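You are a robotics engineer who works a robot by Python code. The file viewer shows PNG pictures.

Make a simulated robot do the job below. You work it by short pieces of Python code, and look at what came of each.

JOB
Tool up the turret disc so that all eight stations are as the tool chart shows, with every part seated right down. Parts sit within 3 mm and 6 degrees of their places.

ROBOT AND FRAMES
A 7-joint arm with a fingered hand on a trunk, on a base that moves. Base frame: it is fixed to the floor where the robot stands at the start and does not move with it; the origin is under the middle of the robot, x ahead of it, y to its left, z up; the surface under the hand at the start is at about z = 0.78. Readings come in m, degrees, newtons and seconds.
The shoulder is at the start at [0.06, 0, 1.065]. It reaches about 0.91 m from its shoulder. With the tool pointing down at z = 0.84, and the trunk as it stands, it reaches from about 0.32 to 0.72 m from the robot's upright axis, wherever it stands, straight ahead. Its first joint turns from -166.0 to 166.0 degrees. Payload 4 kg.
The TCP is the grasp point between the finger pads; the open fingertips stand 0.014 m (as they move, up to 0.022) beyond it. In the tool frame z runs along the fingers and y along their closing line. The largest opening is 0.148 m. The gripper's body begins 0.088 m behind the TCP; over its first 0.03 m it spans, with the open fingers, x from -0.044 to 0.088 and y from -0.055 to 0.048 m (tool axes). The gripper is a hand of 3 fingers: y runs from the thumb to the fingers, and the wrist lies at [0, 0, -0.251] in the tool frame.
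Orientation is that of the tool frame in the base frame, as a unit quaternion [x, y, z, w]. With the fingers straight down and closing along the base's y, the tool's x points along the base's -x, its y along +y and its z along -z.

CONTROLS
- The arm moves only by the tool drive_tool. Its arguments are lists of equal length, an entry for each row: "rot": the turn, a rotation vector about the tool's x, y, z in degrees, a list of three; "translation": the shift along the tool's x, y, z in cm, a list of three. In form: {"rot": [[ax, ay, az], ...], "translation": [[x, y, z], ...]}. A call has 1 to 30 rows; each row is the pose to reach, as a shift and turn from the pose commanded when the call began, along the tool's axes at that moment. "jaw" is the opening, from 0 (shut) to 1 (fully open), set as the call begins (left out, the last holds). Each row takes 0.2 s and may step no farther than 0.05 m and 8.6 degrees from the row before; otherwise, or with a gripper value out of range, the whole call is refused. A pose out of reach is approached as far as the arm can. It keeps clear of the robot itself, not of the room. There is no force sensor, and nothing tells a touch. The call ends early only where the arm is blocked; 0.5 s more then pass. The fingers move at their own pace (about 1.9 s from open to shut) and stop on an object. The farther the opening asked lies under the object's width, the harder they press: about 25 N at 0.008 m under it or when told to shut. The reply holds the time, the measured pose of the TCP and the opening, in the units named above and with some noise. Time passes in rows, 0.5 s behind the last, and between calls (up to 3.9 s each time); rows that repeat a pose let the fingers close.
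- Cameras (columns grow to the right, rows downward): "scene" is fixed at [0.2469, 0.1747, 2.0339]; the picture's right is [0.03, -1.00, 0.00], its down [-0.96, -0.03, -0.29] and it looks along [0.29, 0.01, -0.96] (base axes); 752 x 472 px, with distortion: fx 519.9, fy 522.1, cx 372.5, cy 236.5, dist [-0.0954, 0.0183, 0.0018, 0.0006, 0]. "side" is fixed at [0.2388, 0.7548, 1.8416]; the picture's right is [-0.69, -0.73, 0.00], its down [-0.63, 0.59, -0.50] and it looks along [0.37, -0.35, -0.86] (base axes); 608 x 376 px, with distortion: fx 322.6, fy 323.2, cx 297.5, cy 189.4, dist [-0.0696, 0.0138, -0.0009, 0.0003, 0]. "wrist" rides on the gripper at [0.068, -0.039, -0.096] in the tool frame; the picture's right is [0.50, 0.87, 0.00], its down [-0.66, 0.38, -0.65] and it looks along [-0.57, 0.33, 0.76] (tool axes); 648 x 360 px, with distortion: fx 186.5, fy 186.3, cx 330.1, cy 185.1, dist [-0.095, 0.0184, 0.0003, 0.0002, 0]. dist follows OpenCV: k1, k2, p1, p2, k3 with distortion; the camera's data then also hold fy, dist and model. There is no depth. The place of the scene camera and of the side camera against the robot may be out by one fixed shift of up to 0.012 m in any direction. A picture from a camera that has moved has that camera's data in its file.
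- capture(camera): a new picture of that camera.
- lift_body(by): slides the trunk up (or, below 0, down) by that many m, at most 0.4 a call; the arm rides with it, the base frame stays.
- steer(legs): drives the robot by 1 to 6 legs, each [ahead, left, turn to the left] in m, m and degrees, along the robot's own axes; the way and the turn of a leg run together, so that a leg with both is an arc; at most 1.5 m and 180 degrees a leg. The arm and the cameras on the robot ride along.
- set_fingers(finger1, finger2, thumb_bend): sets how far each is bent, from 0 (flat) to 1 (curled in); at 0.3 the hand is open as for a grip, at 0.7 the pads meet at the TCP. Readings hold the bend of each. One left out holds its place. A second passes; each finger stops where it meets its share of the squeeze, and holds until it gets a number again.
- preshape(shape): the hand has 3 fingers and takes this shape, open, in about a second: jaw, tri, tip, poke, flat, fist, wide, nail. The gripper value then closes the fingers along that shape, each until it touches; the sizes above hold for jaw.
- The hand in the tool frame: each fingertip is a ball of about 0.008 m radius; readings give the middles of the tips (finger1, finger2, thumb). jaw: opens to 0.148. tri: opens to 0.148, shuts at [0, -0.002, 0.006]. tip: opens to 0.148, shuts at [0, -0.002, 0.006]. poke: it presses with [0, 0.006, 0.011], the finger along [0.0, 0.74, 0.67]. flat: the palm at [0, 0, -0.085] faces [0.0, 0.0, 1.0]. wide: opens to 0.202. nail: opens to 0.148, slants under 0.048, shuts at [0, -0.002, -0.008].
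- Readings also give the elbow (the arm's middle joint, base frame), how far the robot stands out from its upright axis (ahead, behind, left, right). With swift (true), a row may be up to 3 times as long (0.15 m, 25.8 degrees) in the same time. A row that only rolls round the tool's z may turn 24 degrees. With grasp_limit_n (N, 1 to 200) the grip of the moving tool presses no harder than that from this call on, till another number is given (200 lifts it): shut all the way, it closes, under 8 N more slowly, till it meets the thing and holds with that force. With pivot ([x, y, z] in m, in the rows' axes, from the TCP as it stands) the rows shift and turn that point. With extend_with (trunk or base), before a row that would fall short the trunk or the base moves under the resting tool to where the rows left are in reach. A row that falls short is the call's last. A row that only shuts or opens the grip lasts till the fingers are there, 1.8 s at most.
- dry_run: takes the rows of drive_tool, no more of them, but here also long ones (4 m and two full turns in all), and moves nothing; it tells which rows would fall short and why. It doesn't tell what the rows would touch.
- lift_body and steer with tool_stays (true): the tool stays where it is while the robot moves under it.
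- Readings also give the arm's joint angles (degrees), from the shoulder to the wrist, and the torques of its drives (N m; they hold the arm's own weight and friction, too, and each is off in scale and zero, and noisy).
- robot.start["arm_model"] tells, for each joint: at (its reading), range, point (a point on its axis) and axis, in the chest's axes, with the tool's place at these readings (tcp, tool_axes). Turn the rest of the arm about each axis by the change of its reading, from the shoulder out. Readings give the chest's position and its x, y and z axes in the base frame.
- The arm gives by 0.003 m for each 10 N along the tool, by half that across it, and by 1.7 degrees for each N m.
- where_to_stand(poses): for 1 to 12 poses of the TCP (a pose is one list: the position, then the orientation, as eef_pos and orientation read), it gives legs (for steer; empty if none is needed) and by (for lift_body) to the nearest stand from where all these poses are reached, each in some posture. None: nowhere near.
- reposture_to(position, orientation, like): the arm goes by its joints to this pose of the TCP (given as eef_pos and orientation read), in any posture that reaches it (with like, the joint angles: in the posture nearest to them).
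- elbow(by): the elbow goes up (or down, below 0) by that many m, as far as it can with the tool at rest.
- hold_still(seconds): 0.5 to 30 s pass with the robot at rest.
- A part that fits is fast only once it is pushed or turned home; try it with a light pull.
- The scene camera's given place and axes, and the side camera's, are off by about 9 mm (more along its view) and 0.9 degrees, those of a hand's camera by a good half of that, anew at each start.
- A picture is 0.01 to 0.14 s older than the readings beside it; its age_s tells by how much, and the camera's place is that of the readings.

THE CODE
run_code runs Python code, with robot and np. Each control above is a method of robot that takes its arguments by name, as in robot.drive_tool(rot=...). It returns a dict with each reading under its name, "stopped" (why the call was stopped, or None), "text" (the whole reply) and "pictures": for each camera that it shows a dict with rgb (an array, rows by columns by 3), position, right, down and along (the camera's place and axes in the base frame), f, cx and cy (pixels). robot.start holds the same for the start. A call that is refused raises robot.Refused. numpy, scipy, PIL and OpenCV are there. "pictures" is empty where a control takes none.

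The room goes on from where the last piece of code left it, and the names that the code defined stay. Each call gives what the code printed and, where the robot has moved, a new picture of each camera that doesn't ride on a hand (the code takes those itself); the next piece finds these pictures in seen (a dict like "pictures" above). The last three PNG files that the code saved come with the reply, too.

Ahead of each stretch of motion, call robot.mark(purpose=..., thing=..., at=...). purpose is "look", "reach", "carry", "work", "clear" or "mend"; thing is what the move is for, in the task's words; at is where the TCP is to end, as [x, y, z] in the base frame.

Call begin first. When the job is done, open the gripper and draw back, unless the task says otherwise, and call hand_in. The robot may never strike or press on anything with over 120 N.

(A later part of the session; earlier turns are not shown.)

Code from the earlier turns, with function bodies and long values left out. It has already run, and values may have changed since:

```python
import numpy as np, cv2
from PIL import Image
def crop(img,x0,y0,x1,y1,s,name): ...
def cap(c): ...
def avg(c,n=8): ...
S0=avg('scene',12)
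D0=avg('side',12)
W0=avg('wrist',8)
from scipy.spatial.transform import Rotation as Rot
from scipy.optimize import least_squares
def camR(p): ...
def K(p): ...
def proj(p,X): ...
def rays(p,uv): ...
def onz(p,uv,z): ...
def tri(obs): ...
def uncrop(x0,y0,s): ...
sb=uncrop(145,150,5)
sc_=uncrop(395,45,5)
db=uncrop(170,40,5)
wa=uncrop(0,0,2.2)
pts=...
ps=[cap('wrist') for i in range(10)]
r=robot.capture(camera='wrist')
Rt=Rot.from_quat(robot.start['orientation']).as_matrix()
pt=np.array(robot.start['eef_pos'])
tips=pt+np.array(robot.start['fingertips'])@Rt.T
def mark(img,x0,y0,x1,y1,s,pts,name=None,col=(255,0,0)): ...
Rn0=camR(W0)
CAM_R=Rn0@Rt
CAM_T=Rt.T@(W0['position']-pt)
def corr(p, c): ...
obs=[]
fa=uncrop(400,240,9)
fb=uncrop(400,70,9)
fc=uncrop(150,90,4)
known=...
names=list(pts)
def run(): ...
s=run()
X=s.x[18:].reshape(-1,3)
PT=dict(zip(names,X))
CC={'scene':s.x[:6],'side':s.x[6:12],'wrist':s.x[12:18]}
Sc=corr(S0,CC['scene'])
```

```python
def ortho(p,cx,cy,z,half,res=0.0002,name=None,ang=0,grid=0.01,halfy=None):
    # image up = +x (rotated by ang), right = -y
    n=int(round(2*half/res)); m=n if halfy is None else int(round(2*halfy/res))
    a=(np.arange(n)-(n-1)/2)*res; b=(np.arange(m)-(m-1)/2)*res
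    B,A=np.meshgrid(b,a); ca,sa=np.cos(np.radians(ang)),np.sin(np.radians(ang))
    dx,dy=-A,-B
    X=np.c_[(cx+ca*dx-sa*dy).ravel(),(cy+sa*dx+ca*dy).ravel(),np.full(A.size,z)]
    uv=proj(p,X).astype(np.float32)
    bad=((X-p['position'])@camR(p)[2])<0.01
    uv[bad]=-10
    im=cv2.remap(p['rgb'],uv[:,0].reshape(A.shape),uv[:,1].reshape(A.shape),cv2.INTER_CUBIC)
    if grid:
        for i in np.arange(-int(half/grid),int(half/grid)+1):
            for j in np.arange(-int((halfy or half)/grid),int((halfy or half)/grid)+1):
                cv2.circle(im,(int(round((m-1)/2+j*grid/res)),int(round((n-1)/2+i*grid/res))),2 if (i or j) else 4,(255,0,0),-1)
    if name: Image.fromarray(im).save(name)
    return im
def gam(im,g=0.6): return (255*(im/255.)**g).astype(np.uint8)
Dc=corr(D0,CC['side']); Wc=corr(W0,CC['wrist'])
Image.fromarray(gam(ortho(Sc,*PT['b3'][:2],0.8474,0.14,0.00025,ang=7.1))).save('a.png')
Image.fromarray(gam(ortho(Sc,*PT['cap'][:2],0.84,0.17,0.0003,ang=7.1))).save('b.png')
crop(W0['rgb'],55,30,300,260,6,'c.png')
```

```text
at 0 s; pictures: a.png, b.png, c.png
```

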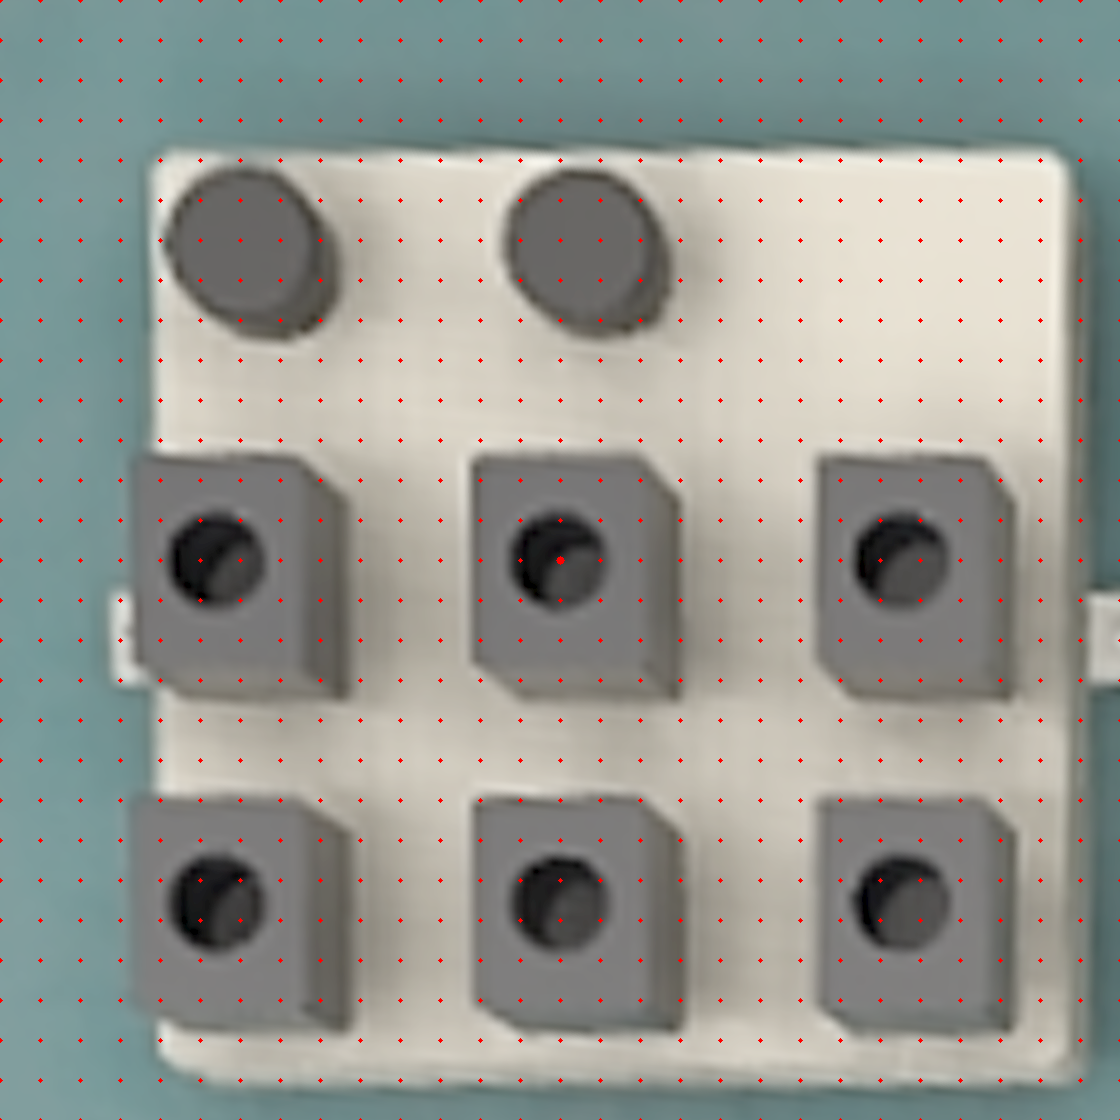

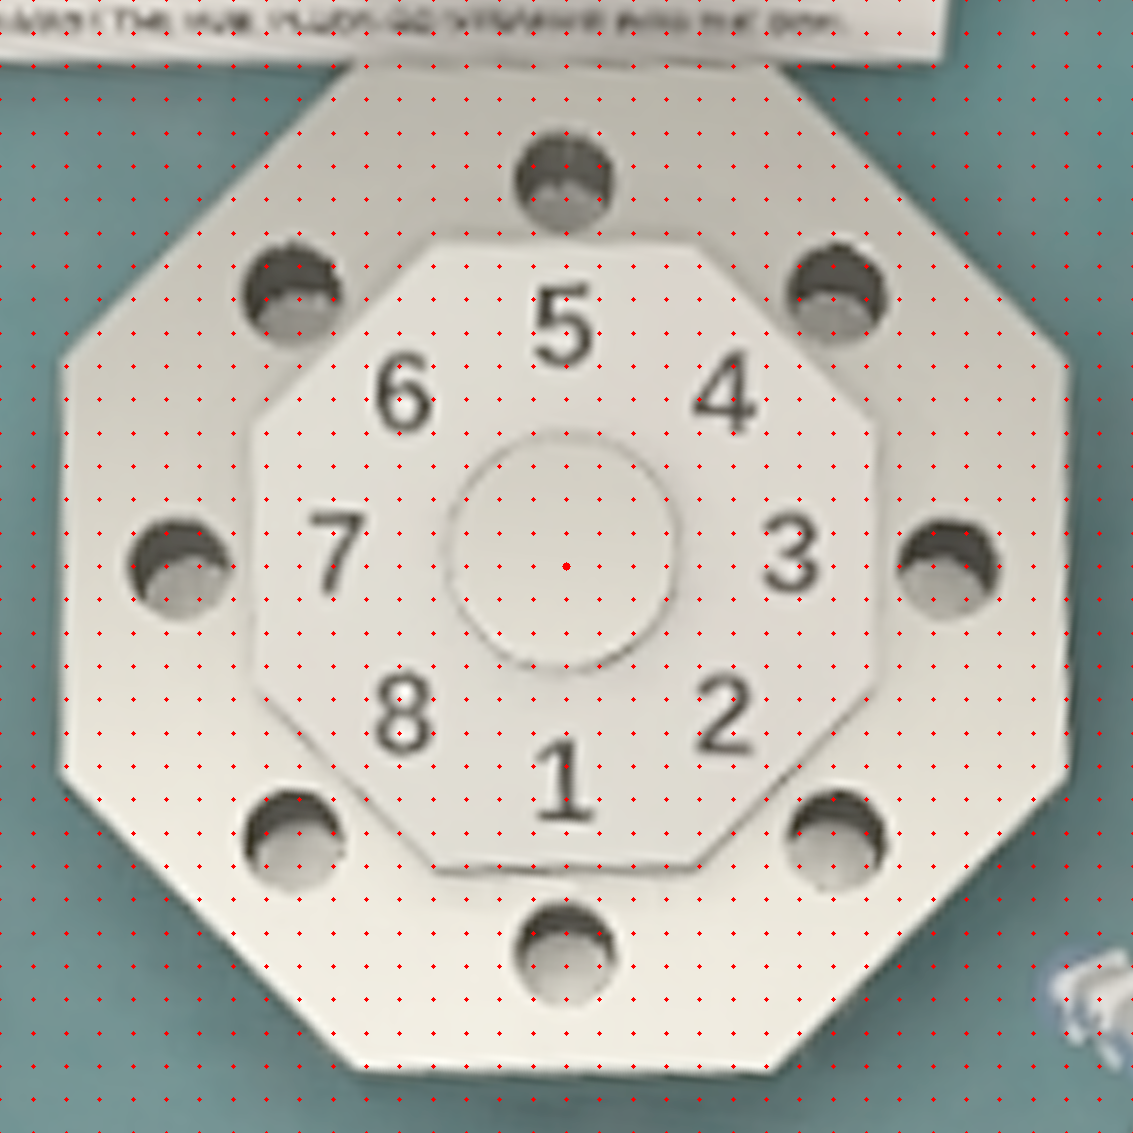

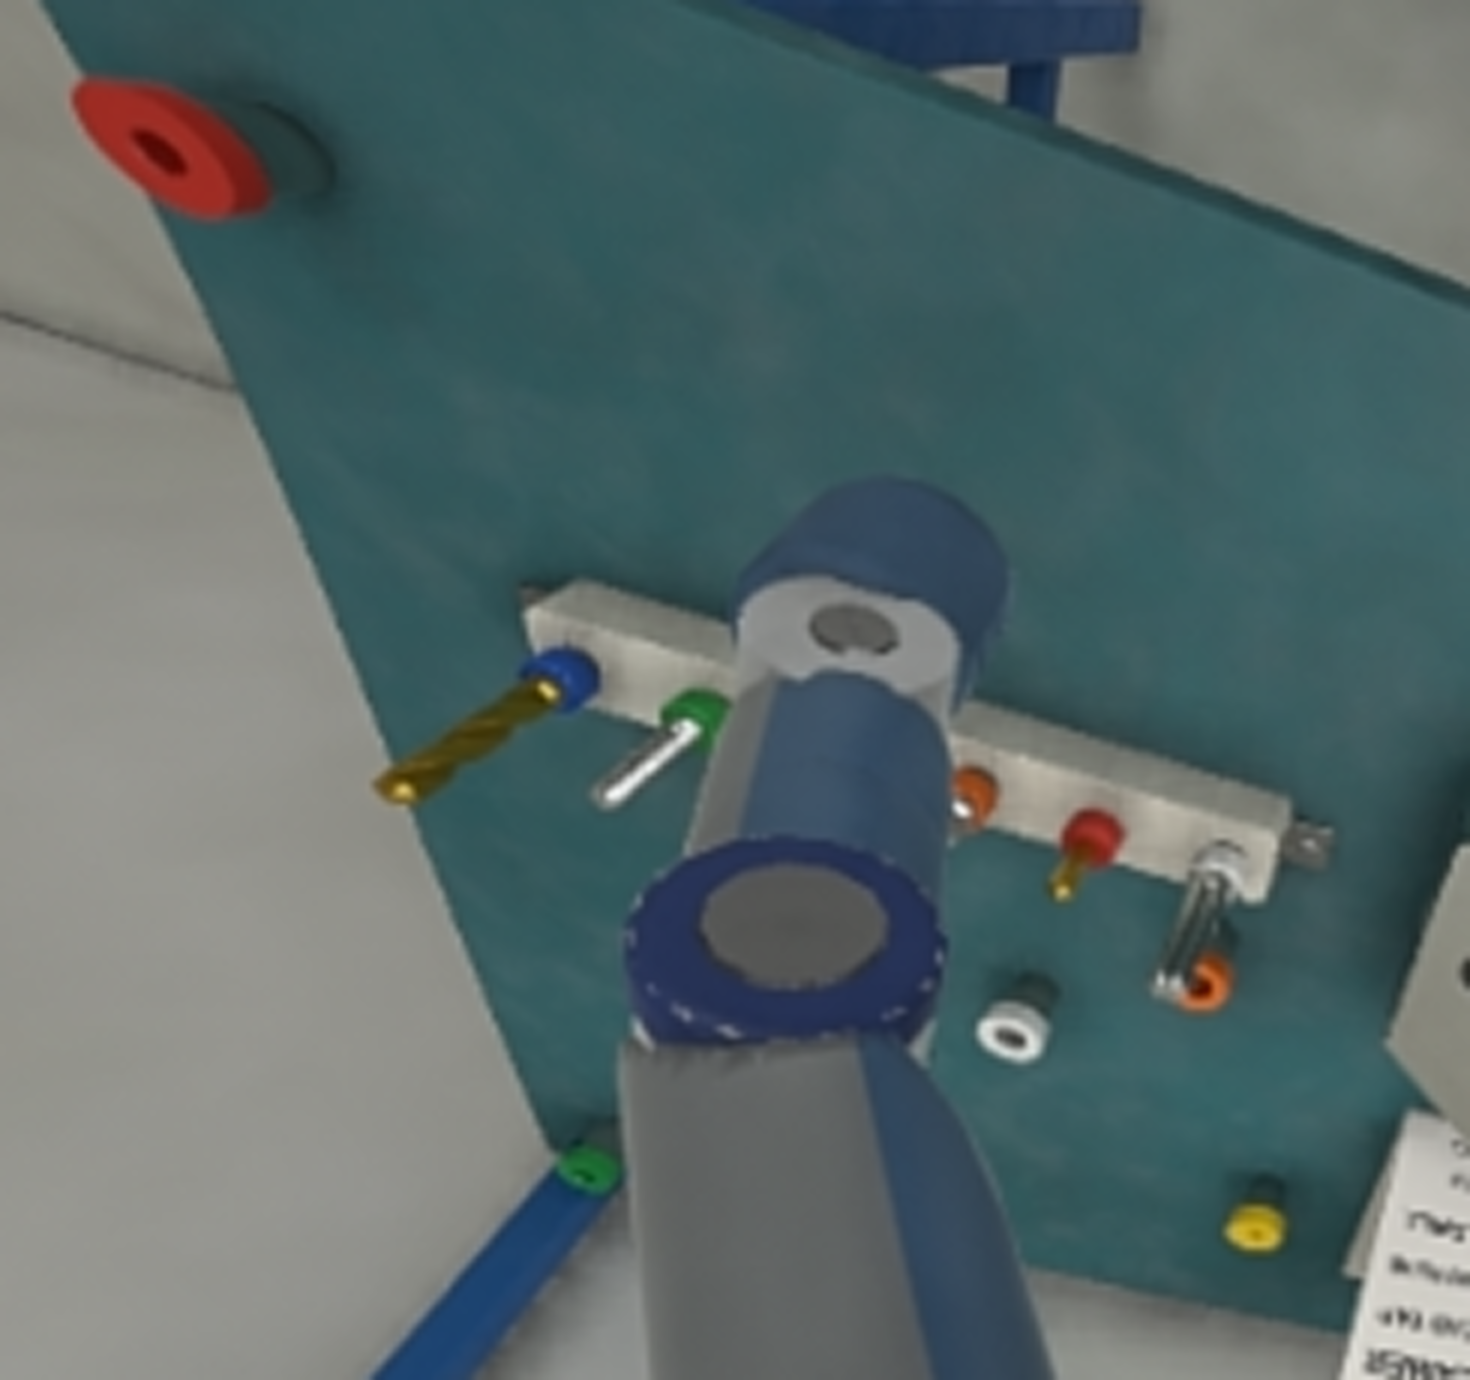

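```python
crop(D0['rgb'],360,150,608,376,5,'a.png')
crop(S0['rgb'],300,280,600,472,4,'b.png')
crop(W0['rgb'],130,0,560,130,3,'c.png')
TH=np.radians(7.1); U=np.array([np.cos(TH),np.sin(TH),0]); V=np.array([-np.sin(TH),np.cos(TH),0])
def uv_(p): return np.array([p@U,p@V,p[2]])
for k in names: print(k,uv_(PT[k]))
def Rdown(yaw): # yaw 0 = start orientation
    return Rot.from_euler('z',yaw,degrees=True)*Rot.from_quat([0,1,0,0])
def pose(p,yaw): return list(map(float,p))+list(map(float,Rdown(yaw).as_quat()))
for k in ['yellow','blue','green','white','red','b6','p2','h5']:
    try:
        r=robot.where_to_stand(poses=[pose(PT[k],7)]); print(k,r['text'])
    except Exception as e: print(k,e)
```

```text
h1 [0.5444 0.1335 0.84  ]
h2 [0.5788 0.0518 0.84  ]
h3 [0.6596 0.0188 0.8401]
h4 [0.7422 0.0508 0.8399]
h5 [0.7761 0.1338 0.84  ]
h6 [0.7426 0.2155 0.84  ]
h7 [0.66   0.2497 0.8401]
h8 [0.5785 0.2148 0.84  ]
cap [0.6604 0.133  0.8517]
b1 [0.6102 0.41   0.8474]
b2 [0.5247 0.4097 0.8474]
b3 [0.6105 0.4956 0.8474]
b4 [0.5247 0.4954 0.8474]
b5 [0.6105 0.5812 0.8474]
b6 [0.5245 0.5814 0.8474]
p1 [0.6954 0.4954 0.8286]
p2 [0.6957 0.5813 0.8286]
white [ 0.8245 -0.1982  0.8108]
orange [ 0.7474 -0.1121  0.8107]
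green [ 1.0671 -0.4596  0.8106]
yellow [ 0.9511 -0.0504  0.8107]
red [ 0.5097 -0.4655  0.8106]
blue [0.9318 0.61   0.8106]
bluetip [ 0.6683 -0.3841  0.8995]
chartTL [0.988  0.4364 1.0438]
chartTR [0.9872 0.0153 1.0439]
chartBL [0.8387 0.4371 0.78  ]
chartBR [0.8399 0.0149 0.7801]
yellow legs: [[0.375, -0.075, 0.0], [0.0, 0.0, 30.0]]
by: 0.0
blue legs: [[0.375, 0.45, 0.0], [0.0, 0.0, 15.0]]
by: -0.2
green legs: [[0.75, -0.75, 0.0]]
by: 0.0
white legs: [[0.3, -0.075, 0.0]]
by: 0.0
red legs: [[0.075, -0.075, 0.0]]
by: 0.0
b6 legs: [[0.075, 0.225, 0.0]]
by: 0.0
p2 legs: [[0.225, 0.3, 0.0]]
by: 0.0
h5 legs: [[0.225, 0.0, 0.0]]
by: 0.0
at 0 s; pictures: scene, side, a.png, b.png, c.png
```

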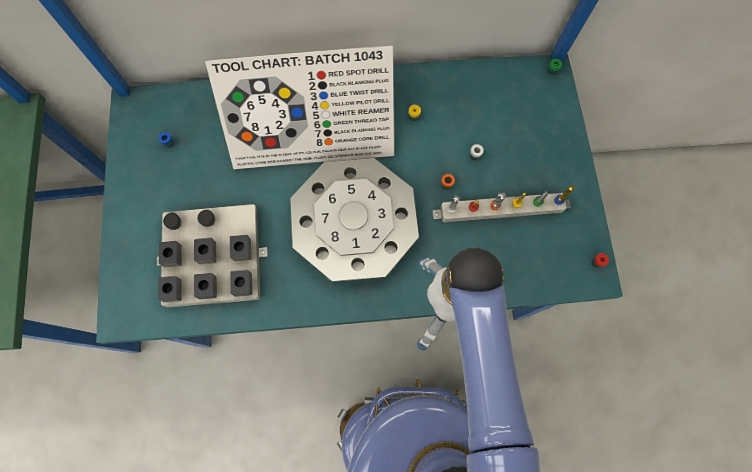

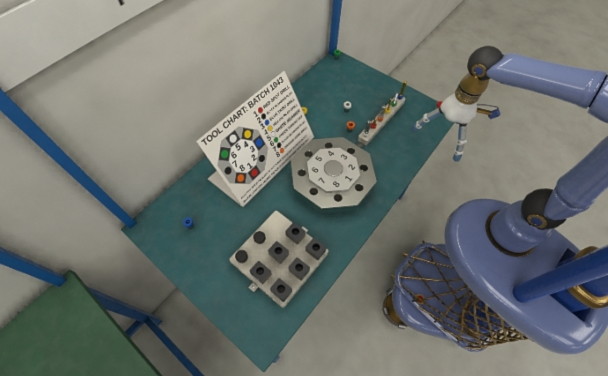

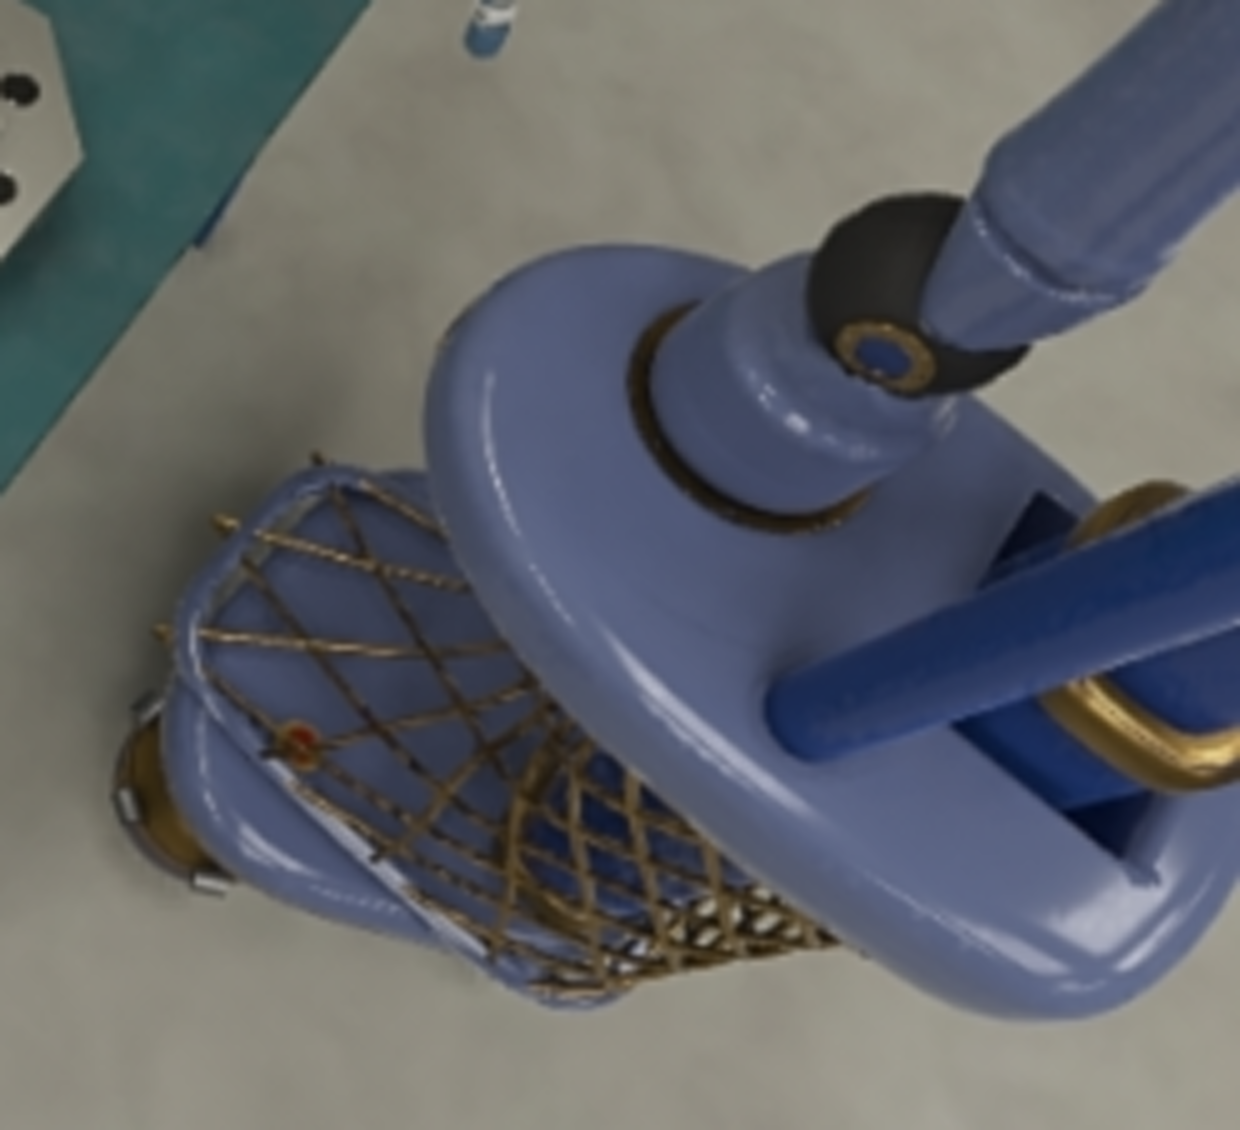

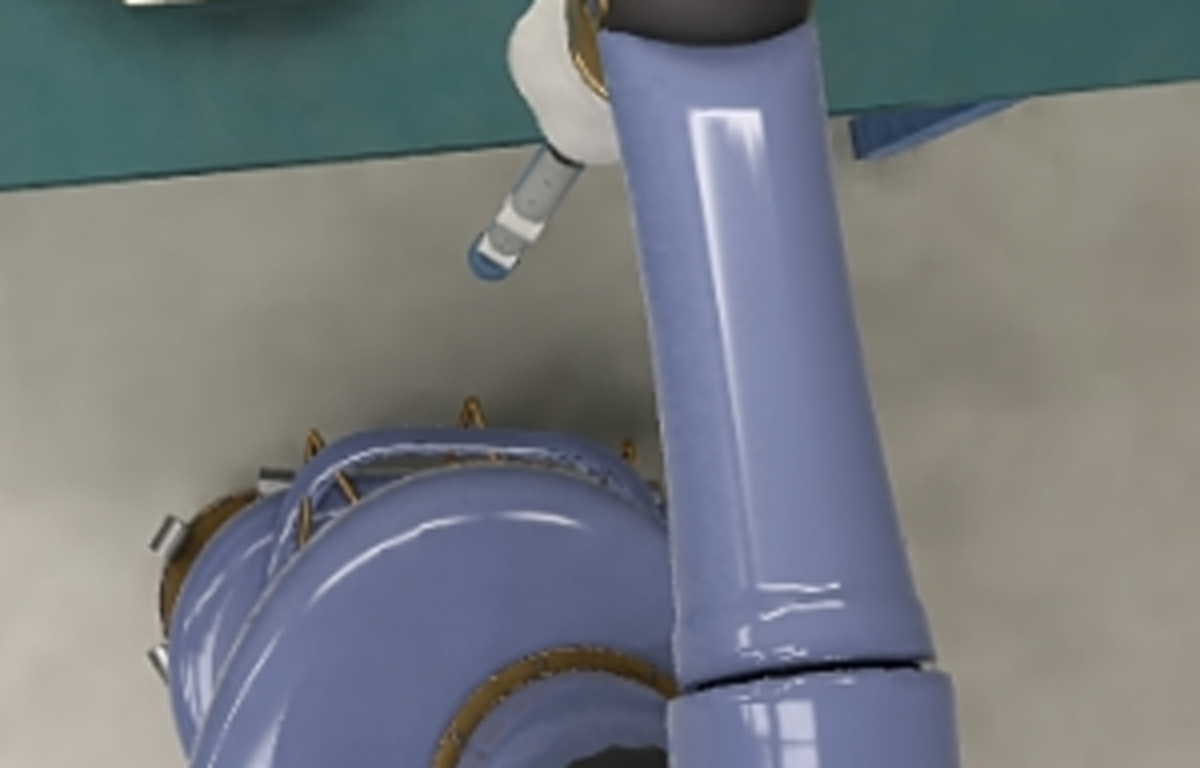

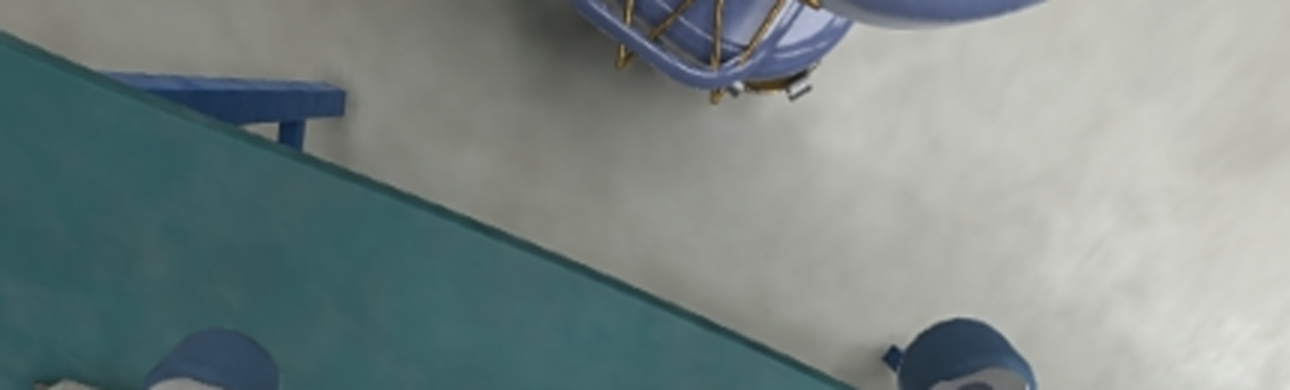

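```python
crop(S0['rgb'],520,0,620,90,12,'a.png')
crop(D0['rgb'],300,0,380,80,13,'b.png')
crop(W0['rgb'],0,190,200,360,6,'c.png')
a_=uncrop(360,150,5); b_=uncrop(300,280,4); c_=uncrop(130,0,3)
for nm,o in {'hookM':[(Sc,b_(472,400)),(Dc,a_(218,522)),(Wc,c_(622,66))],'hookL':[(Sc,b_(315,433)),(Dc,a_(158,632)),(Wc,c_(716,101))],'hookR':[(Sc,b_(628,443)),(Dc,a_(318,457))],
   'w1':[(Sc,b_(168,535)),(Dc,a_(208,884)),(Wc,c_(800,92))],'w1b':[(Sc,b_(168,535)),(Dc,a_(126,803)),(Wc,c_(800,92))]}.items():
    print(nm,tri(o))
for z in (0.84,0.87,0.9):
    print(z,onz(Sc,[b_(510,463),b_(400,490),b_(300,575),b_(200,745),b_(650,505)],z), onz(Dc,[a_(425,400),a_(470,580),a_(600,750),a_(800,900),a_(1050,1018),a_(600,245)],z))
print('right leg foot',uv_(onz(Sc,b_(856,158),0)[0]),uv_(onz(Sc,b_(851,122),0)[0]),uv_(onz(Wc,c_(345,90),0)[0]),uv_(onz(Wc,c_(345,113),0)[0]))
print('left leg foot',uv_(onz(Sc,(212,346),0)[0]),uv_(onz(Sc,(211,337),0)[0]))
print('other leg foot',uv_(onz(Sc,(141,351),0)[0]),uv_(onz(Sc,(141,342),0)[0]))
```

```text
hookM (array([0.272 , 0.0029, 0.2502]), [[-0.3, 0.8], [-0.5, -0.5], [-0.1, -0.4]])
hookL (array([0.2417, 0.1343, 0.247 ]), [[-0.9, 0.6], [-0.2, -0.4], [-0.4, -0.3]])
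hookR (array([ 0.2412, -0.1276,  0.2537]), [[-0.0, 0.8], [-0.4, -0.3]])
w1 (array([0.1185, 0.2565, 0.1467]), [[-1.2, 10.4], [-11.4, -11.1], [5.8, -8.4]])
w1b (array([0.1537, 0.2548, 0.1442]), [[-0.1, -0.2], [-0.4, -0.2], [0.2, -0.7]])
0.84 [[ 0.2327  0.0334  0.84  ]
 [ 0.2164  0.0938  0.84  ]
 [ 0.1699  0.1472  0.84  ]
 [ 0.0804  0.1979  0.84  ]
 [ 0.2124 -0.0442  0.84  ]] [[ 0.2144  0.1141  0.84  ]
 [ 0.1231  0.1973  0.84  ]
 [ 0.0063  0.2293  0.84  ]
 [-0.1261  0.2186  0.84  ]
 [-0.2646  0.1718  0.84  ]
 [ 0.1935 -0.0785  0.84  ]]
0.87 [[ 0.2331  0.0366  0.87  ]
 [ 0.2172  0.0955  0.87  ]
 [ 0.1719  0.1476  0.87  ]
 [ 0.0846  0.197   0.87  ]
 [ 0.2133 -0.039   0.87  ]] [[ 0.2153  0.1335  0.87  ]
 [ 0.1268  0.2142  0.87  ]
 [ 0.0135  0.2452  0.87  ]
 [-0.1149  0.2348  0.87  ]
 [-0.2492  0.1894  0.87  ]
 [ 0.1951 -0.0533  0.87  ]]
0.9 [[ 0.2334  0.0398  0.9   ]
 [ 0.218   0.0972  0.9   ]
 [ 0.1738  0.148   0.9   ]
 [ 0.0888  0.1961  0.9   ]
 [ 0.2142 -0.0338  0.9   ]] [[ 0.2162  0.1528  0.9   ]
 [ 0.1305  0.231   0.9   ]
 [ 0.0207  0.261   0.9   ]
 [-0.1037  0.251   0.9   ]
 [-0.2338  0.207   0.9   ]
 [ 0.1966 -0.0282  0.9   ]]
right leg foot [ 0.4657 -0.4562  0.    ] [ 0.5011 -0.4568  0.    ] [ 0.4616 -0.457   0.    ] [ 0.4957 -0.452   0.    ]
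left leg foot [0.4655 0.7235 0.    ] [0.5003 0.727  0.    ]
other leg foot [0.4676 1.0052 0.    ] [0.5023 1.0059 0.    ]
at 0 s; pictures: a.png, b.png, c.png
```

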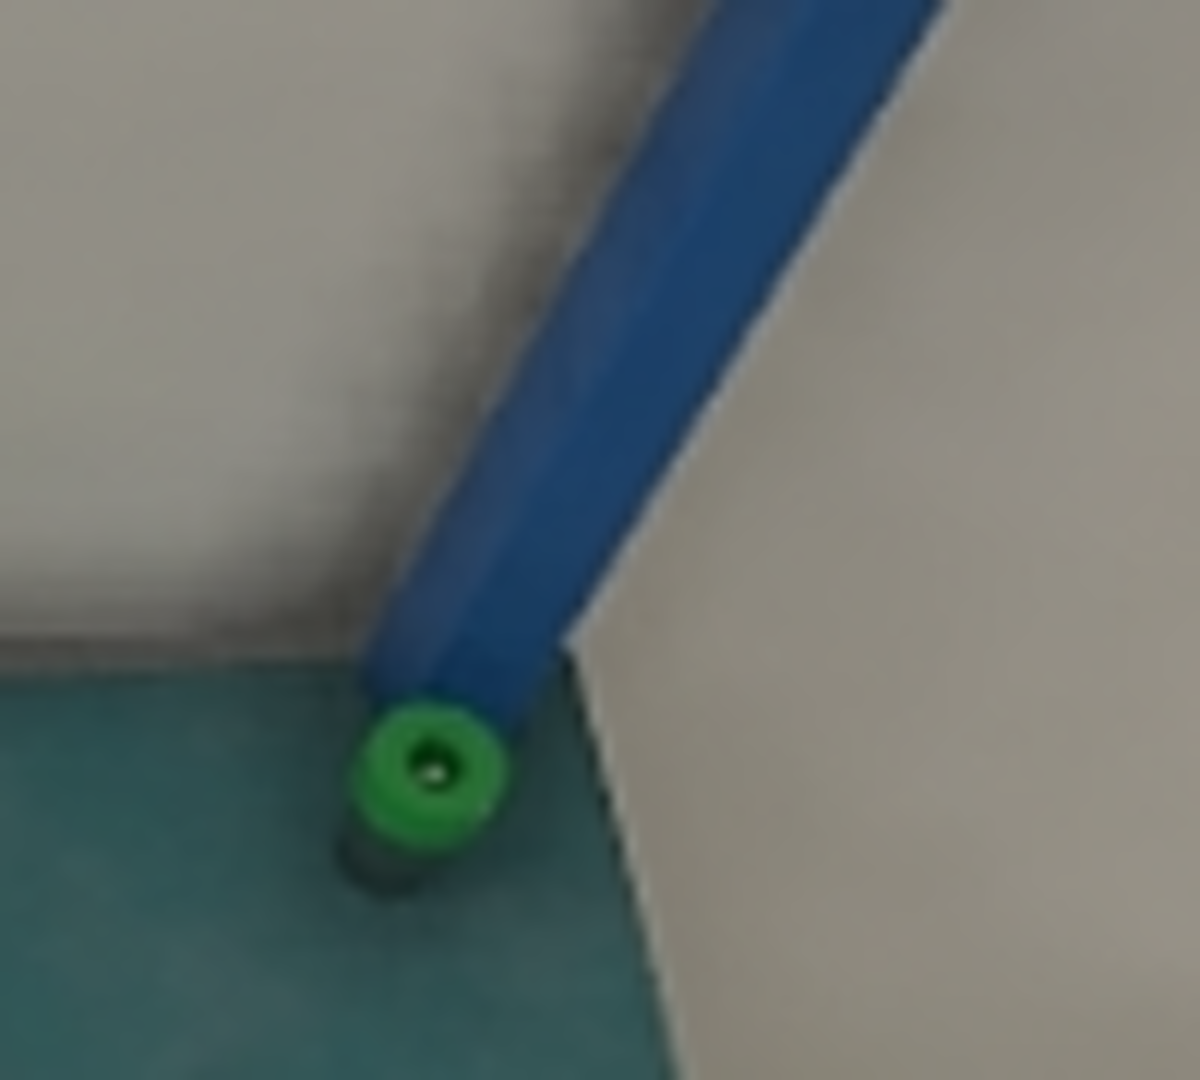

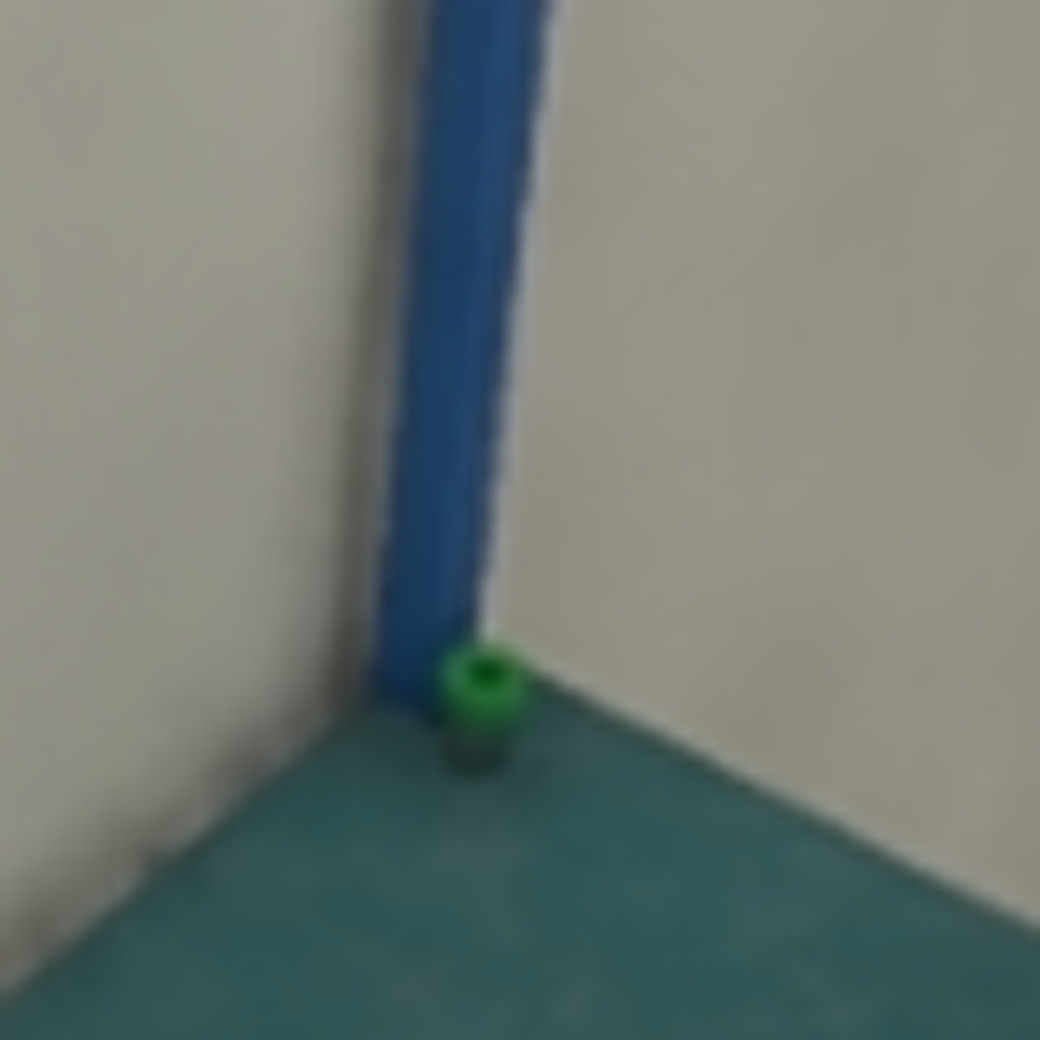

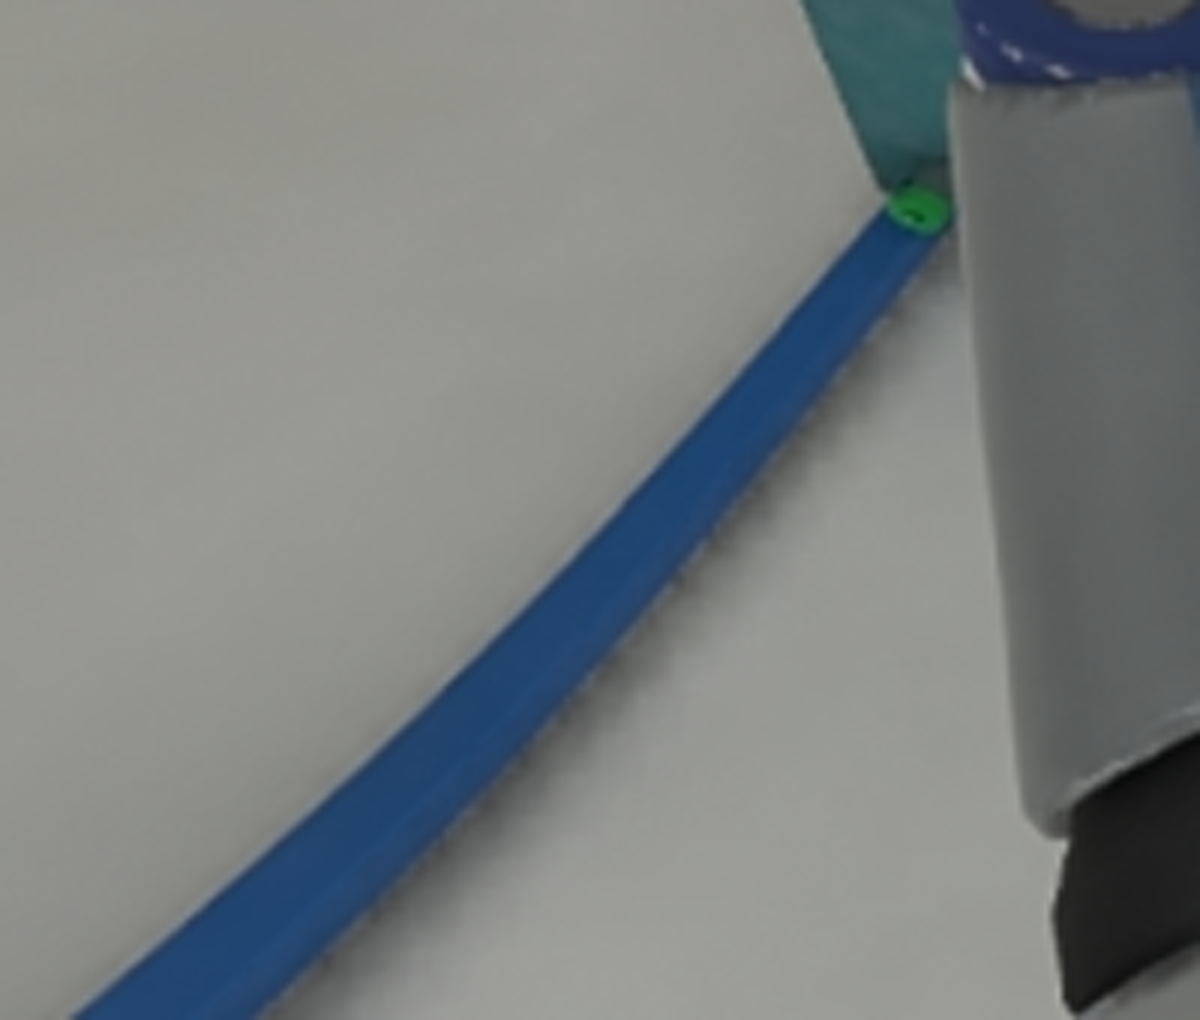

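```python
import time, pickle
ST={'P':np.array([0.395,0.030,1.109]),'R':Rdown(0),'last':robot.start,'base':np.array([0,0,0.])}
LOG=[]
def W(u,v,z): return u*U+v*V+np.array([0,0,z])
def yaw_of(R):
    y=R.as_matrix()[:,1]; return np.degrees(np.arctan2(-y[0],y[1]))
def report(r,tag=''):
    ST['last']=r
    p=np.array(r['eef_pos']); Rm=Rot.from_quat(r['orientation'])
    e=(p-ST['P'])*1000; er=np.degrees((Rm*ST['R'].inv()).as_rotvec())
    LOG.append(dict(tag=tag,P=ST['P'].copy(),R=ST['R'],r={k:v for k,v in r.items() if k!='pictures'}))
    print(tag,'t',r['time'],'pos',p,'err mm',np.round(e,1),'deg',np.round(er,2),'open',r['opening'],'stopped',r['stopped'])
    print('   q',r['joint angles'],'tq',r['joint torques'],'trunk',r['trunk travel left (down, up)'])
def rows_from(Ps,Rs):
    R0=ST['R']; P0=ST['P']
    tr=[(R0.inv().apply(p-P0)*100).tolist() for p in Ps]
    ro=[np.degrees((R0.inv()*R).as_rotvec()).tolist() for R in Rs]
    return ro,tr
def drive(Ps,Rs,tag='',**kw):
    ro,tr=rows_from(Ps,Rs)
    r=robot.drive_tool(rot=ro,translation=tr,**kw)
    ST['P']=np.array(Ps[-1],float); ST['R']=Rs[-1]
    report(r,tag)
    if r['stopped']: print(r['text'])
    return r
def dry(Ps,Rs):
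    ro,tr=rows_from(Ps,Rs); return robot.dry_run(rot=ro,translation=tr)['text']
def rounded(pts,rad=0.04):
    pts=[np.array(p,float) for p in pts]; out=[pts[0]]
    rads=rad if np.ndim(rad) else [rad]*len(pts)
    for i in range(1,len(pts)-1):
        a,b,c=pts[i-1],pts[i],pts[i+1]; la=np.linalg.norm(a-b); lc=np.linalg.norm(c-b)
        da=min(rads[i-1],la*(0.95 if i==1 else .5)); dc=min(rads[i-1]*1.5,lc*(0.95 if i==len(pts)-2 else .5))
        s=b+(a-b)/la*da; e=b+(c-b)/lc*dc
        for t in np.linspace(0,1,20): out.append((1-t)**2*s+2*t*(1-t)*b+t*t*e)
    out.append(pts[-1]); return np.array(out)
def plan(vias,R1=None,vmax=0.04,rad=0.04,rwin=(0,1),wmax=8.3,nmin=2,dyaw=None,v0=0.25,v1=0.15):
    """rows along rounded polyline from the commanded pose; rotation spread over part rwin of the way"""
    c=rounded([ST['P']]+list(vias),rad); s=np.r_[0,np.cumsum(np.linalg.norm(np.diff(c,axis=0),axis=1))]; L=max(s[-1],1e-9)
    R0=ST['R']; R1=R0 if R1 is None else R1
    rv=(R1*R0.inv()).as_rotvec()
    if dyaw is not None:
        rest=(Rot.from_euler('z',dyaw,degrees=True).inv()*R1*R0.inv()).as_rotvec()
    def Rat(f):
        g=np.clip((f-rwin[0])/(rwin[1]-rwin[0]),0,1)
        if dyaw is None: return Rot.from_rotvec(rv*g)*R0
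        return Rot.from_euler('z',dyaw*g,degrees=True)*Rot.from_rotvec(rest*g)*R0
    ang=np.degrees(np.linalg.norm(rv)) if dyaw is None else abs(dyaw)+np.degrees(np.linalg.norm(rest))
    f=np.linspace(0,1,1001); d=f*L
    acc=0.012
    v=np.minimum(vmax,np.minimum(np.sqrt((v0*vmax)**2+2*acc*d),np.sqrt((v1*vmax)**2+2*acc*0.6*(L-d))))
    rate=L/v
    inw=(f>=rwin[0]-1e-3)&(f<=rwin[1]+1e-3)
    rate=np.where(inw,np.maximum(rate,ang/(rwin[1]-rwin[0])/wmax),rate)
    T=np.r_[0,np.cumsum((rate[1:]+rate[:-1])/2*np.diff(f))]
    n=max(nmin,int(np.ceil(T[-1]))); fs=np.interp(np.arange(1,n+1)/n*T[-1],T,f)
    Ps=[np.array([np.interp(x*L,s,c[:,k]) for k in range(3)]) for x in fs]; Rs=[Rat(x) for x in fs]
    Ps[-1]=np.array(vias[-1],float); Rs[-1]=R1
    return Ps,Rs
def go(vias,R1=None,tag='',jaw=None,lim=None,hold=0,**kw):
    Ps,Rs=plan(vias,R1,**kw); Ps+= [Ps[-1]]*hold; Rs+=[Rs[-1]]*hold
    k={}
    if jaw is not None: k['jaw']=float(jaw)
    if lim is not None: k['grasp_limit_n']=lim
    while len(Ps)>30:
        h=len(Ps)//2; r=drive(Ps[:h],Rs[:h],tag,**k); Ps,Rs=Ps[h:],Rs[h:]; k={}
        if r['stopped']: return r
    return drive(Ps,Rs,tag,**k)
def leg_to(u,v,head):
    b=ST['base']; th=np.radians(head-b[2]); d=W(u,v,0)[:2]-b[:2]
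    a=np.radians(b[2])+th/2; k=1 if abs(th)<1e-6 else (th/2)/np.sin(th/2)
    return [float(k*(np.cos(a)*d[0]+np.sin(a)*d[1])),float(k*(-np.sin(a)*d[0]+np.cos(a)*d[1])),float(head-b[2])]
VIEWS=[]
def look(tag,n=4):
    p=avg('wrist',n); p['cam']='wrist'; p['tag']=tag; p['cmdP']=ST['P'].copy(); p['cmdR']=ST['R']
    p['r']={k:v for k,v in ST['last'].items() if k!='pictures'}
    VIEWS.append(p); return p
W0['tag']='start'; W0['cmdP']=ST['P'].copy(); W0['cmdR']=ST['R']; W0['r']={k:v for k,v in robot.start.items() if k!='pictures'}; VIEWS.append(W0)
lg=leg_to(0.16,0.30,7.1); print(lg)
robot.mark(purpose='reach',thing='first holder block',at=W(0.555,0.33,1.109).tolist())
r=robot.steer(legs=[lg]); print(r['text'])
```

```text
[0.1412074475254552, 0.309529477762318, 7.1]
time: 2.6
eef_pos: [0.5093, 0.3921, 1.1086]
orientation: [-0.061, 0.998, 0.0, 0.001]
opening: 0.1479
shape: jaw
bend: [0.3, 0.3, 0.3]
fingertips: [[0.0712, 0.0411, 0.0065], [-0.0711, 0.0402, 0.0063], [0.0003, -0.082, 0.0058]]
joint angles: [-1.8, -3.9, 3.1, 108.1, 0.2, 75.8, -85.1]
joint torques: [0.55, -7.27, -0.47, -5.76, -0.06, -0.09, 0.0]
elbow: [0.1946, 0.3264, 1.4042]
trunk travel left (down, up): [-0.5, 0.09]
robot x, y, heading: [0.1229, 0.315, 6.8]
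stands out: [0.477, 0.324, 0.328, 0.325]
chest position: [0.1232, 0.3131, 1.0647]
chest axes: [[0.9926, 0.1214, 0.0001], [-0.1214, 0.9926, 0.0001], [-0.0001, -0.0001, 1.0]]
at 3 s; pictures: scene, side
```

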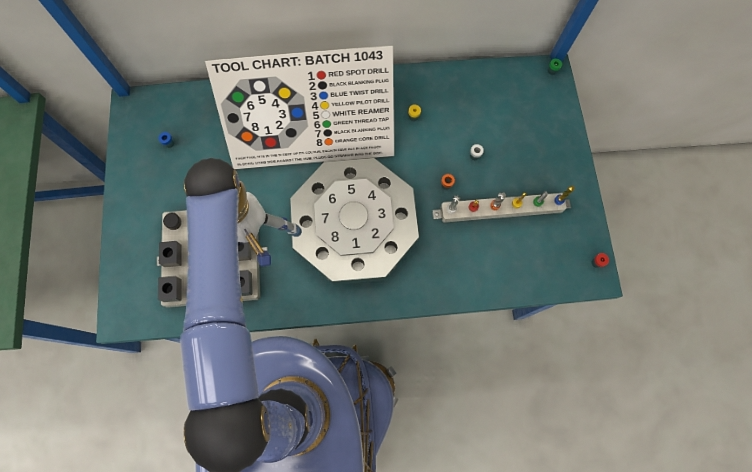

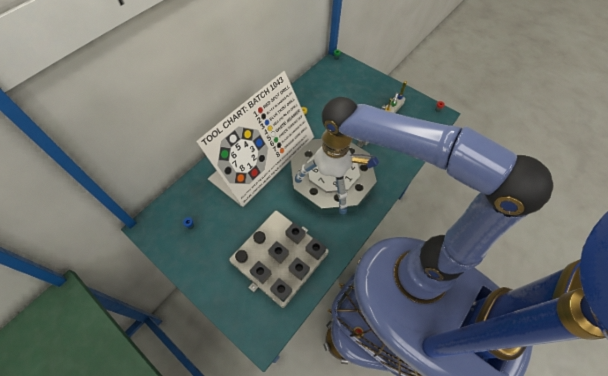

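```python
ST['last']=r; ST['base']=np.array([0.1225,0.3140,6.98]); ST['P']=np.array([0.5103,0.3916,1.1088]); ST['R']=Rdown(6.98)
W1=look('standA',6); crop(W1['rgb'],0,0,648,360,2.2,'a.png')
YT=7.1
b1=PT['b1']
robot.mark(purpose='reach',thing='first holder block',at=[b1[0],b1[1],0.846])
r=go([[b1[0],b1[1],0.97],[b1[0],b1[1],0.905]],Rdown(YT-90),'hover b1',jaw=0.068/0.148,rwin=(0,0.85),rad=0.08)
print(r['text'])
W2=look('hover b1',6); crop(W2['rgb'],0,0,648,360,2.2,'b.png')
```

```text
hover b1 t 5.8 pos [0.5538 0.4829 0.9029] err mm [-1.1  0.6 -2.1] deg [-0.02  0.32  0.03] open 0.0678 stopped None
   q [-14.0, 21.7, 2.8, 114.8, -1.4, 43.6, 17.5] tq [0.41, -12.9, -0.07, -4.37, -0.05, -0.13, 0.01] trunk [-0.5, 0.09]
time: 5.8
eef_pos: [0.5538, 0.4829, 0.9029]
orientation: [0.662, 0.75, -0.002, -0.002]
opening: 0.0678
shape: jaw
bend: [0.52, 0.52, 0.52]
fingertips: [[0.0352, 0.0213, 0.0067], [-0.0362, 0.0215, 0.0053], [-0.0003, -0.0424, 0.0061]]
joint angles: [-14.0, 21.7, 2.8, 114.8, -1.4, 43.6, 17.5]
joint torques: [0.41, -12.9, -0.07, -4.37, -0.05, -0.13, 0.01]
elbow: [0.3285, 0.38, 1.3635]
joints allow a turn about the tool's z of: [210.0, -240.0]
trunk travel left (down, up): [-0.5, 0.09]
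robot x, y, heading: [0.1228, 0.3147, 6.8]
stands out: [0.504, 0.324, 0.328, 0.325]
chest position: [0.1231, 0.313, 1.0647]
chest axes: [[0.9926, 0.1213, 0.0001], [-0.1213, 0.9926, -0.0001], [-0.0001, 0.0001, 1.0]]
at 6 s; pictures: scene, side, a.png, b.png
```

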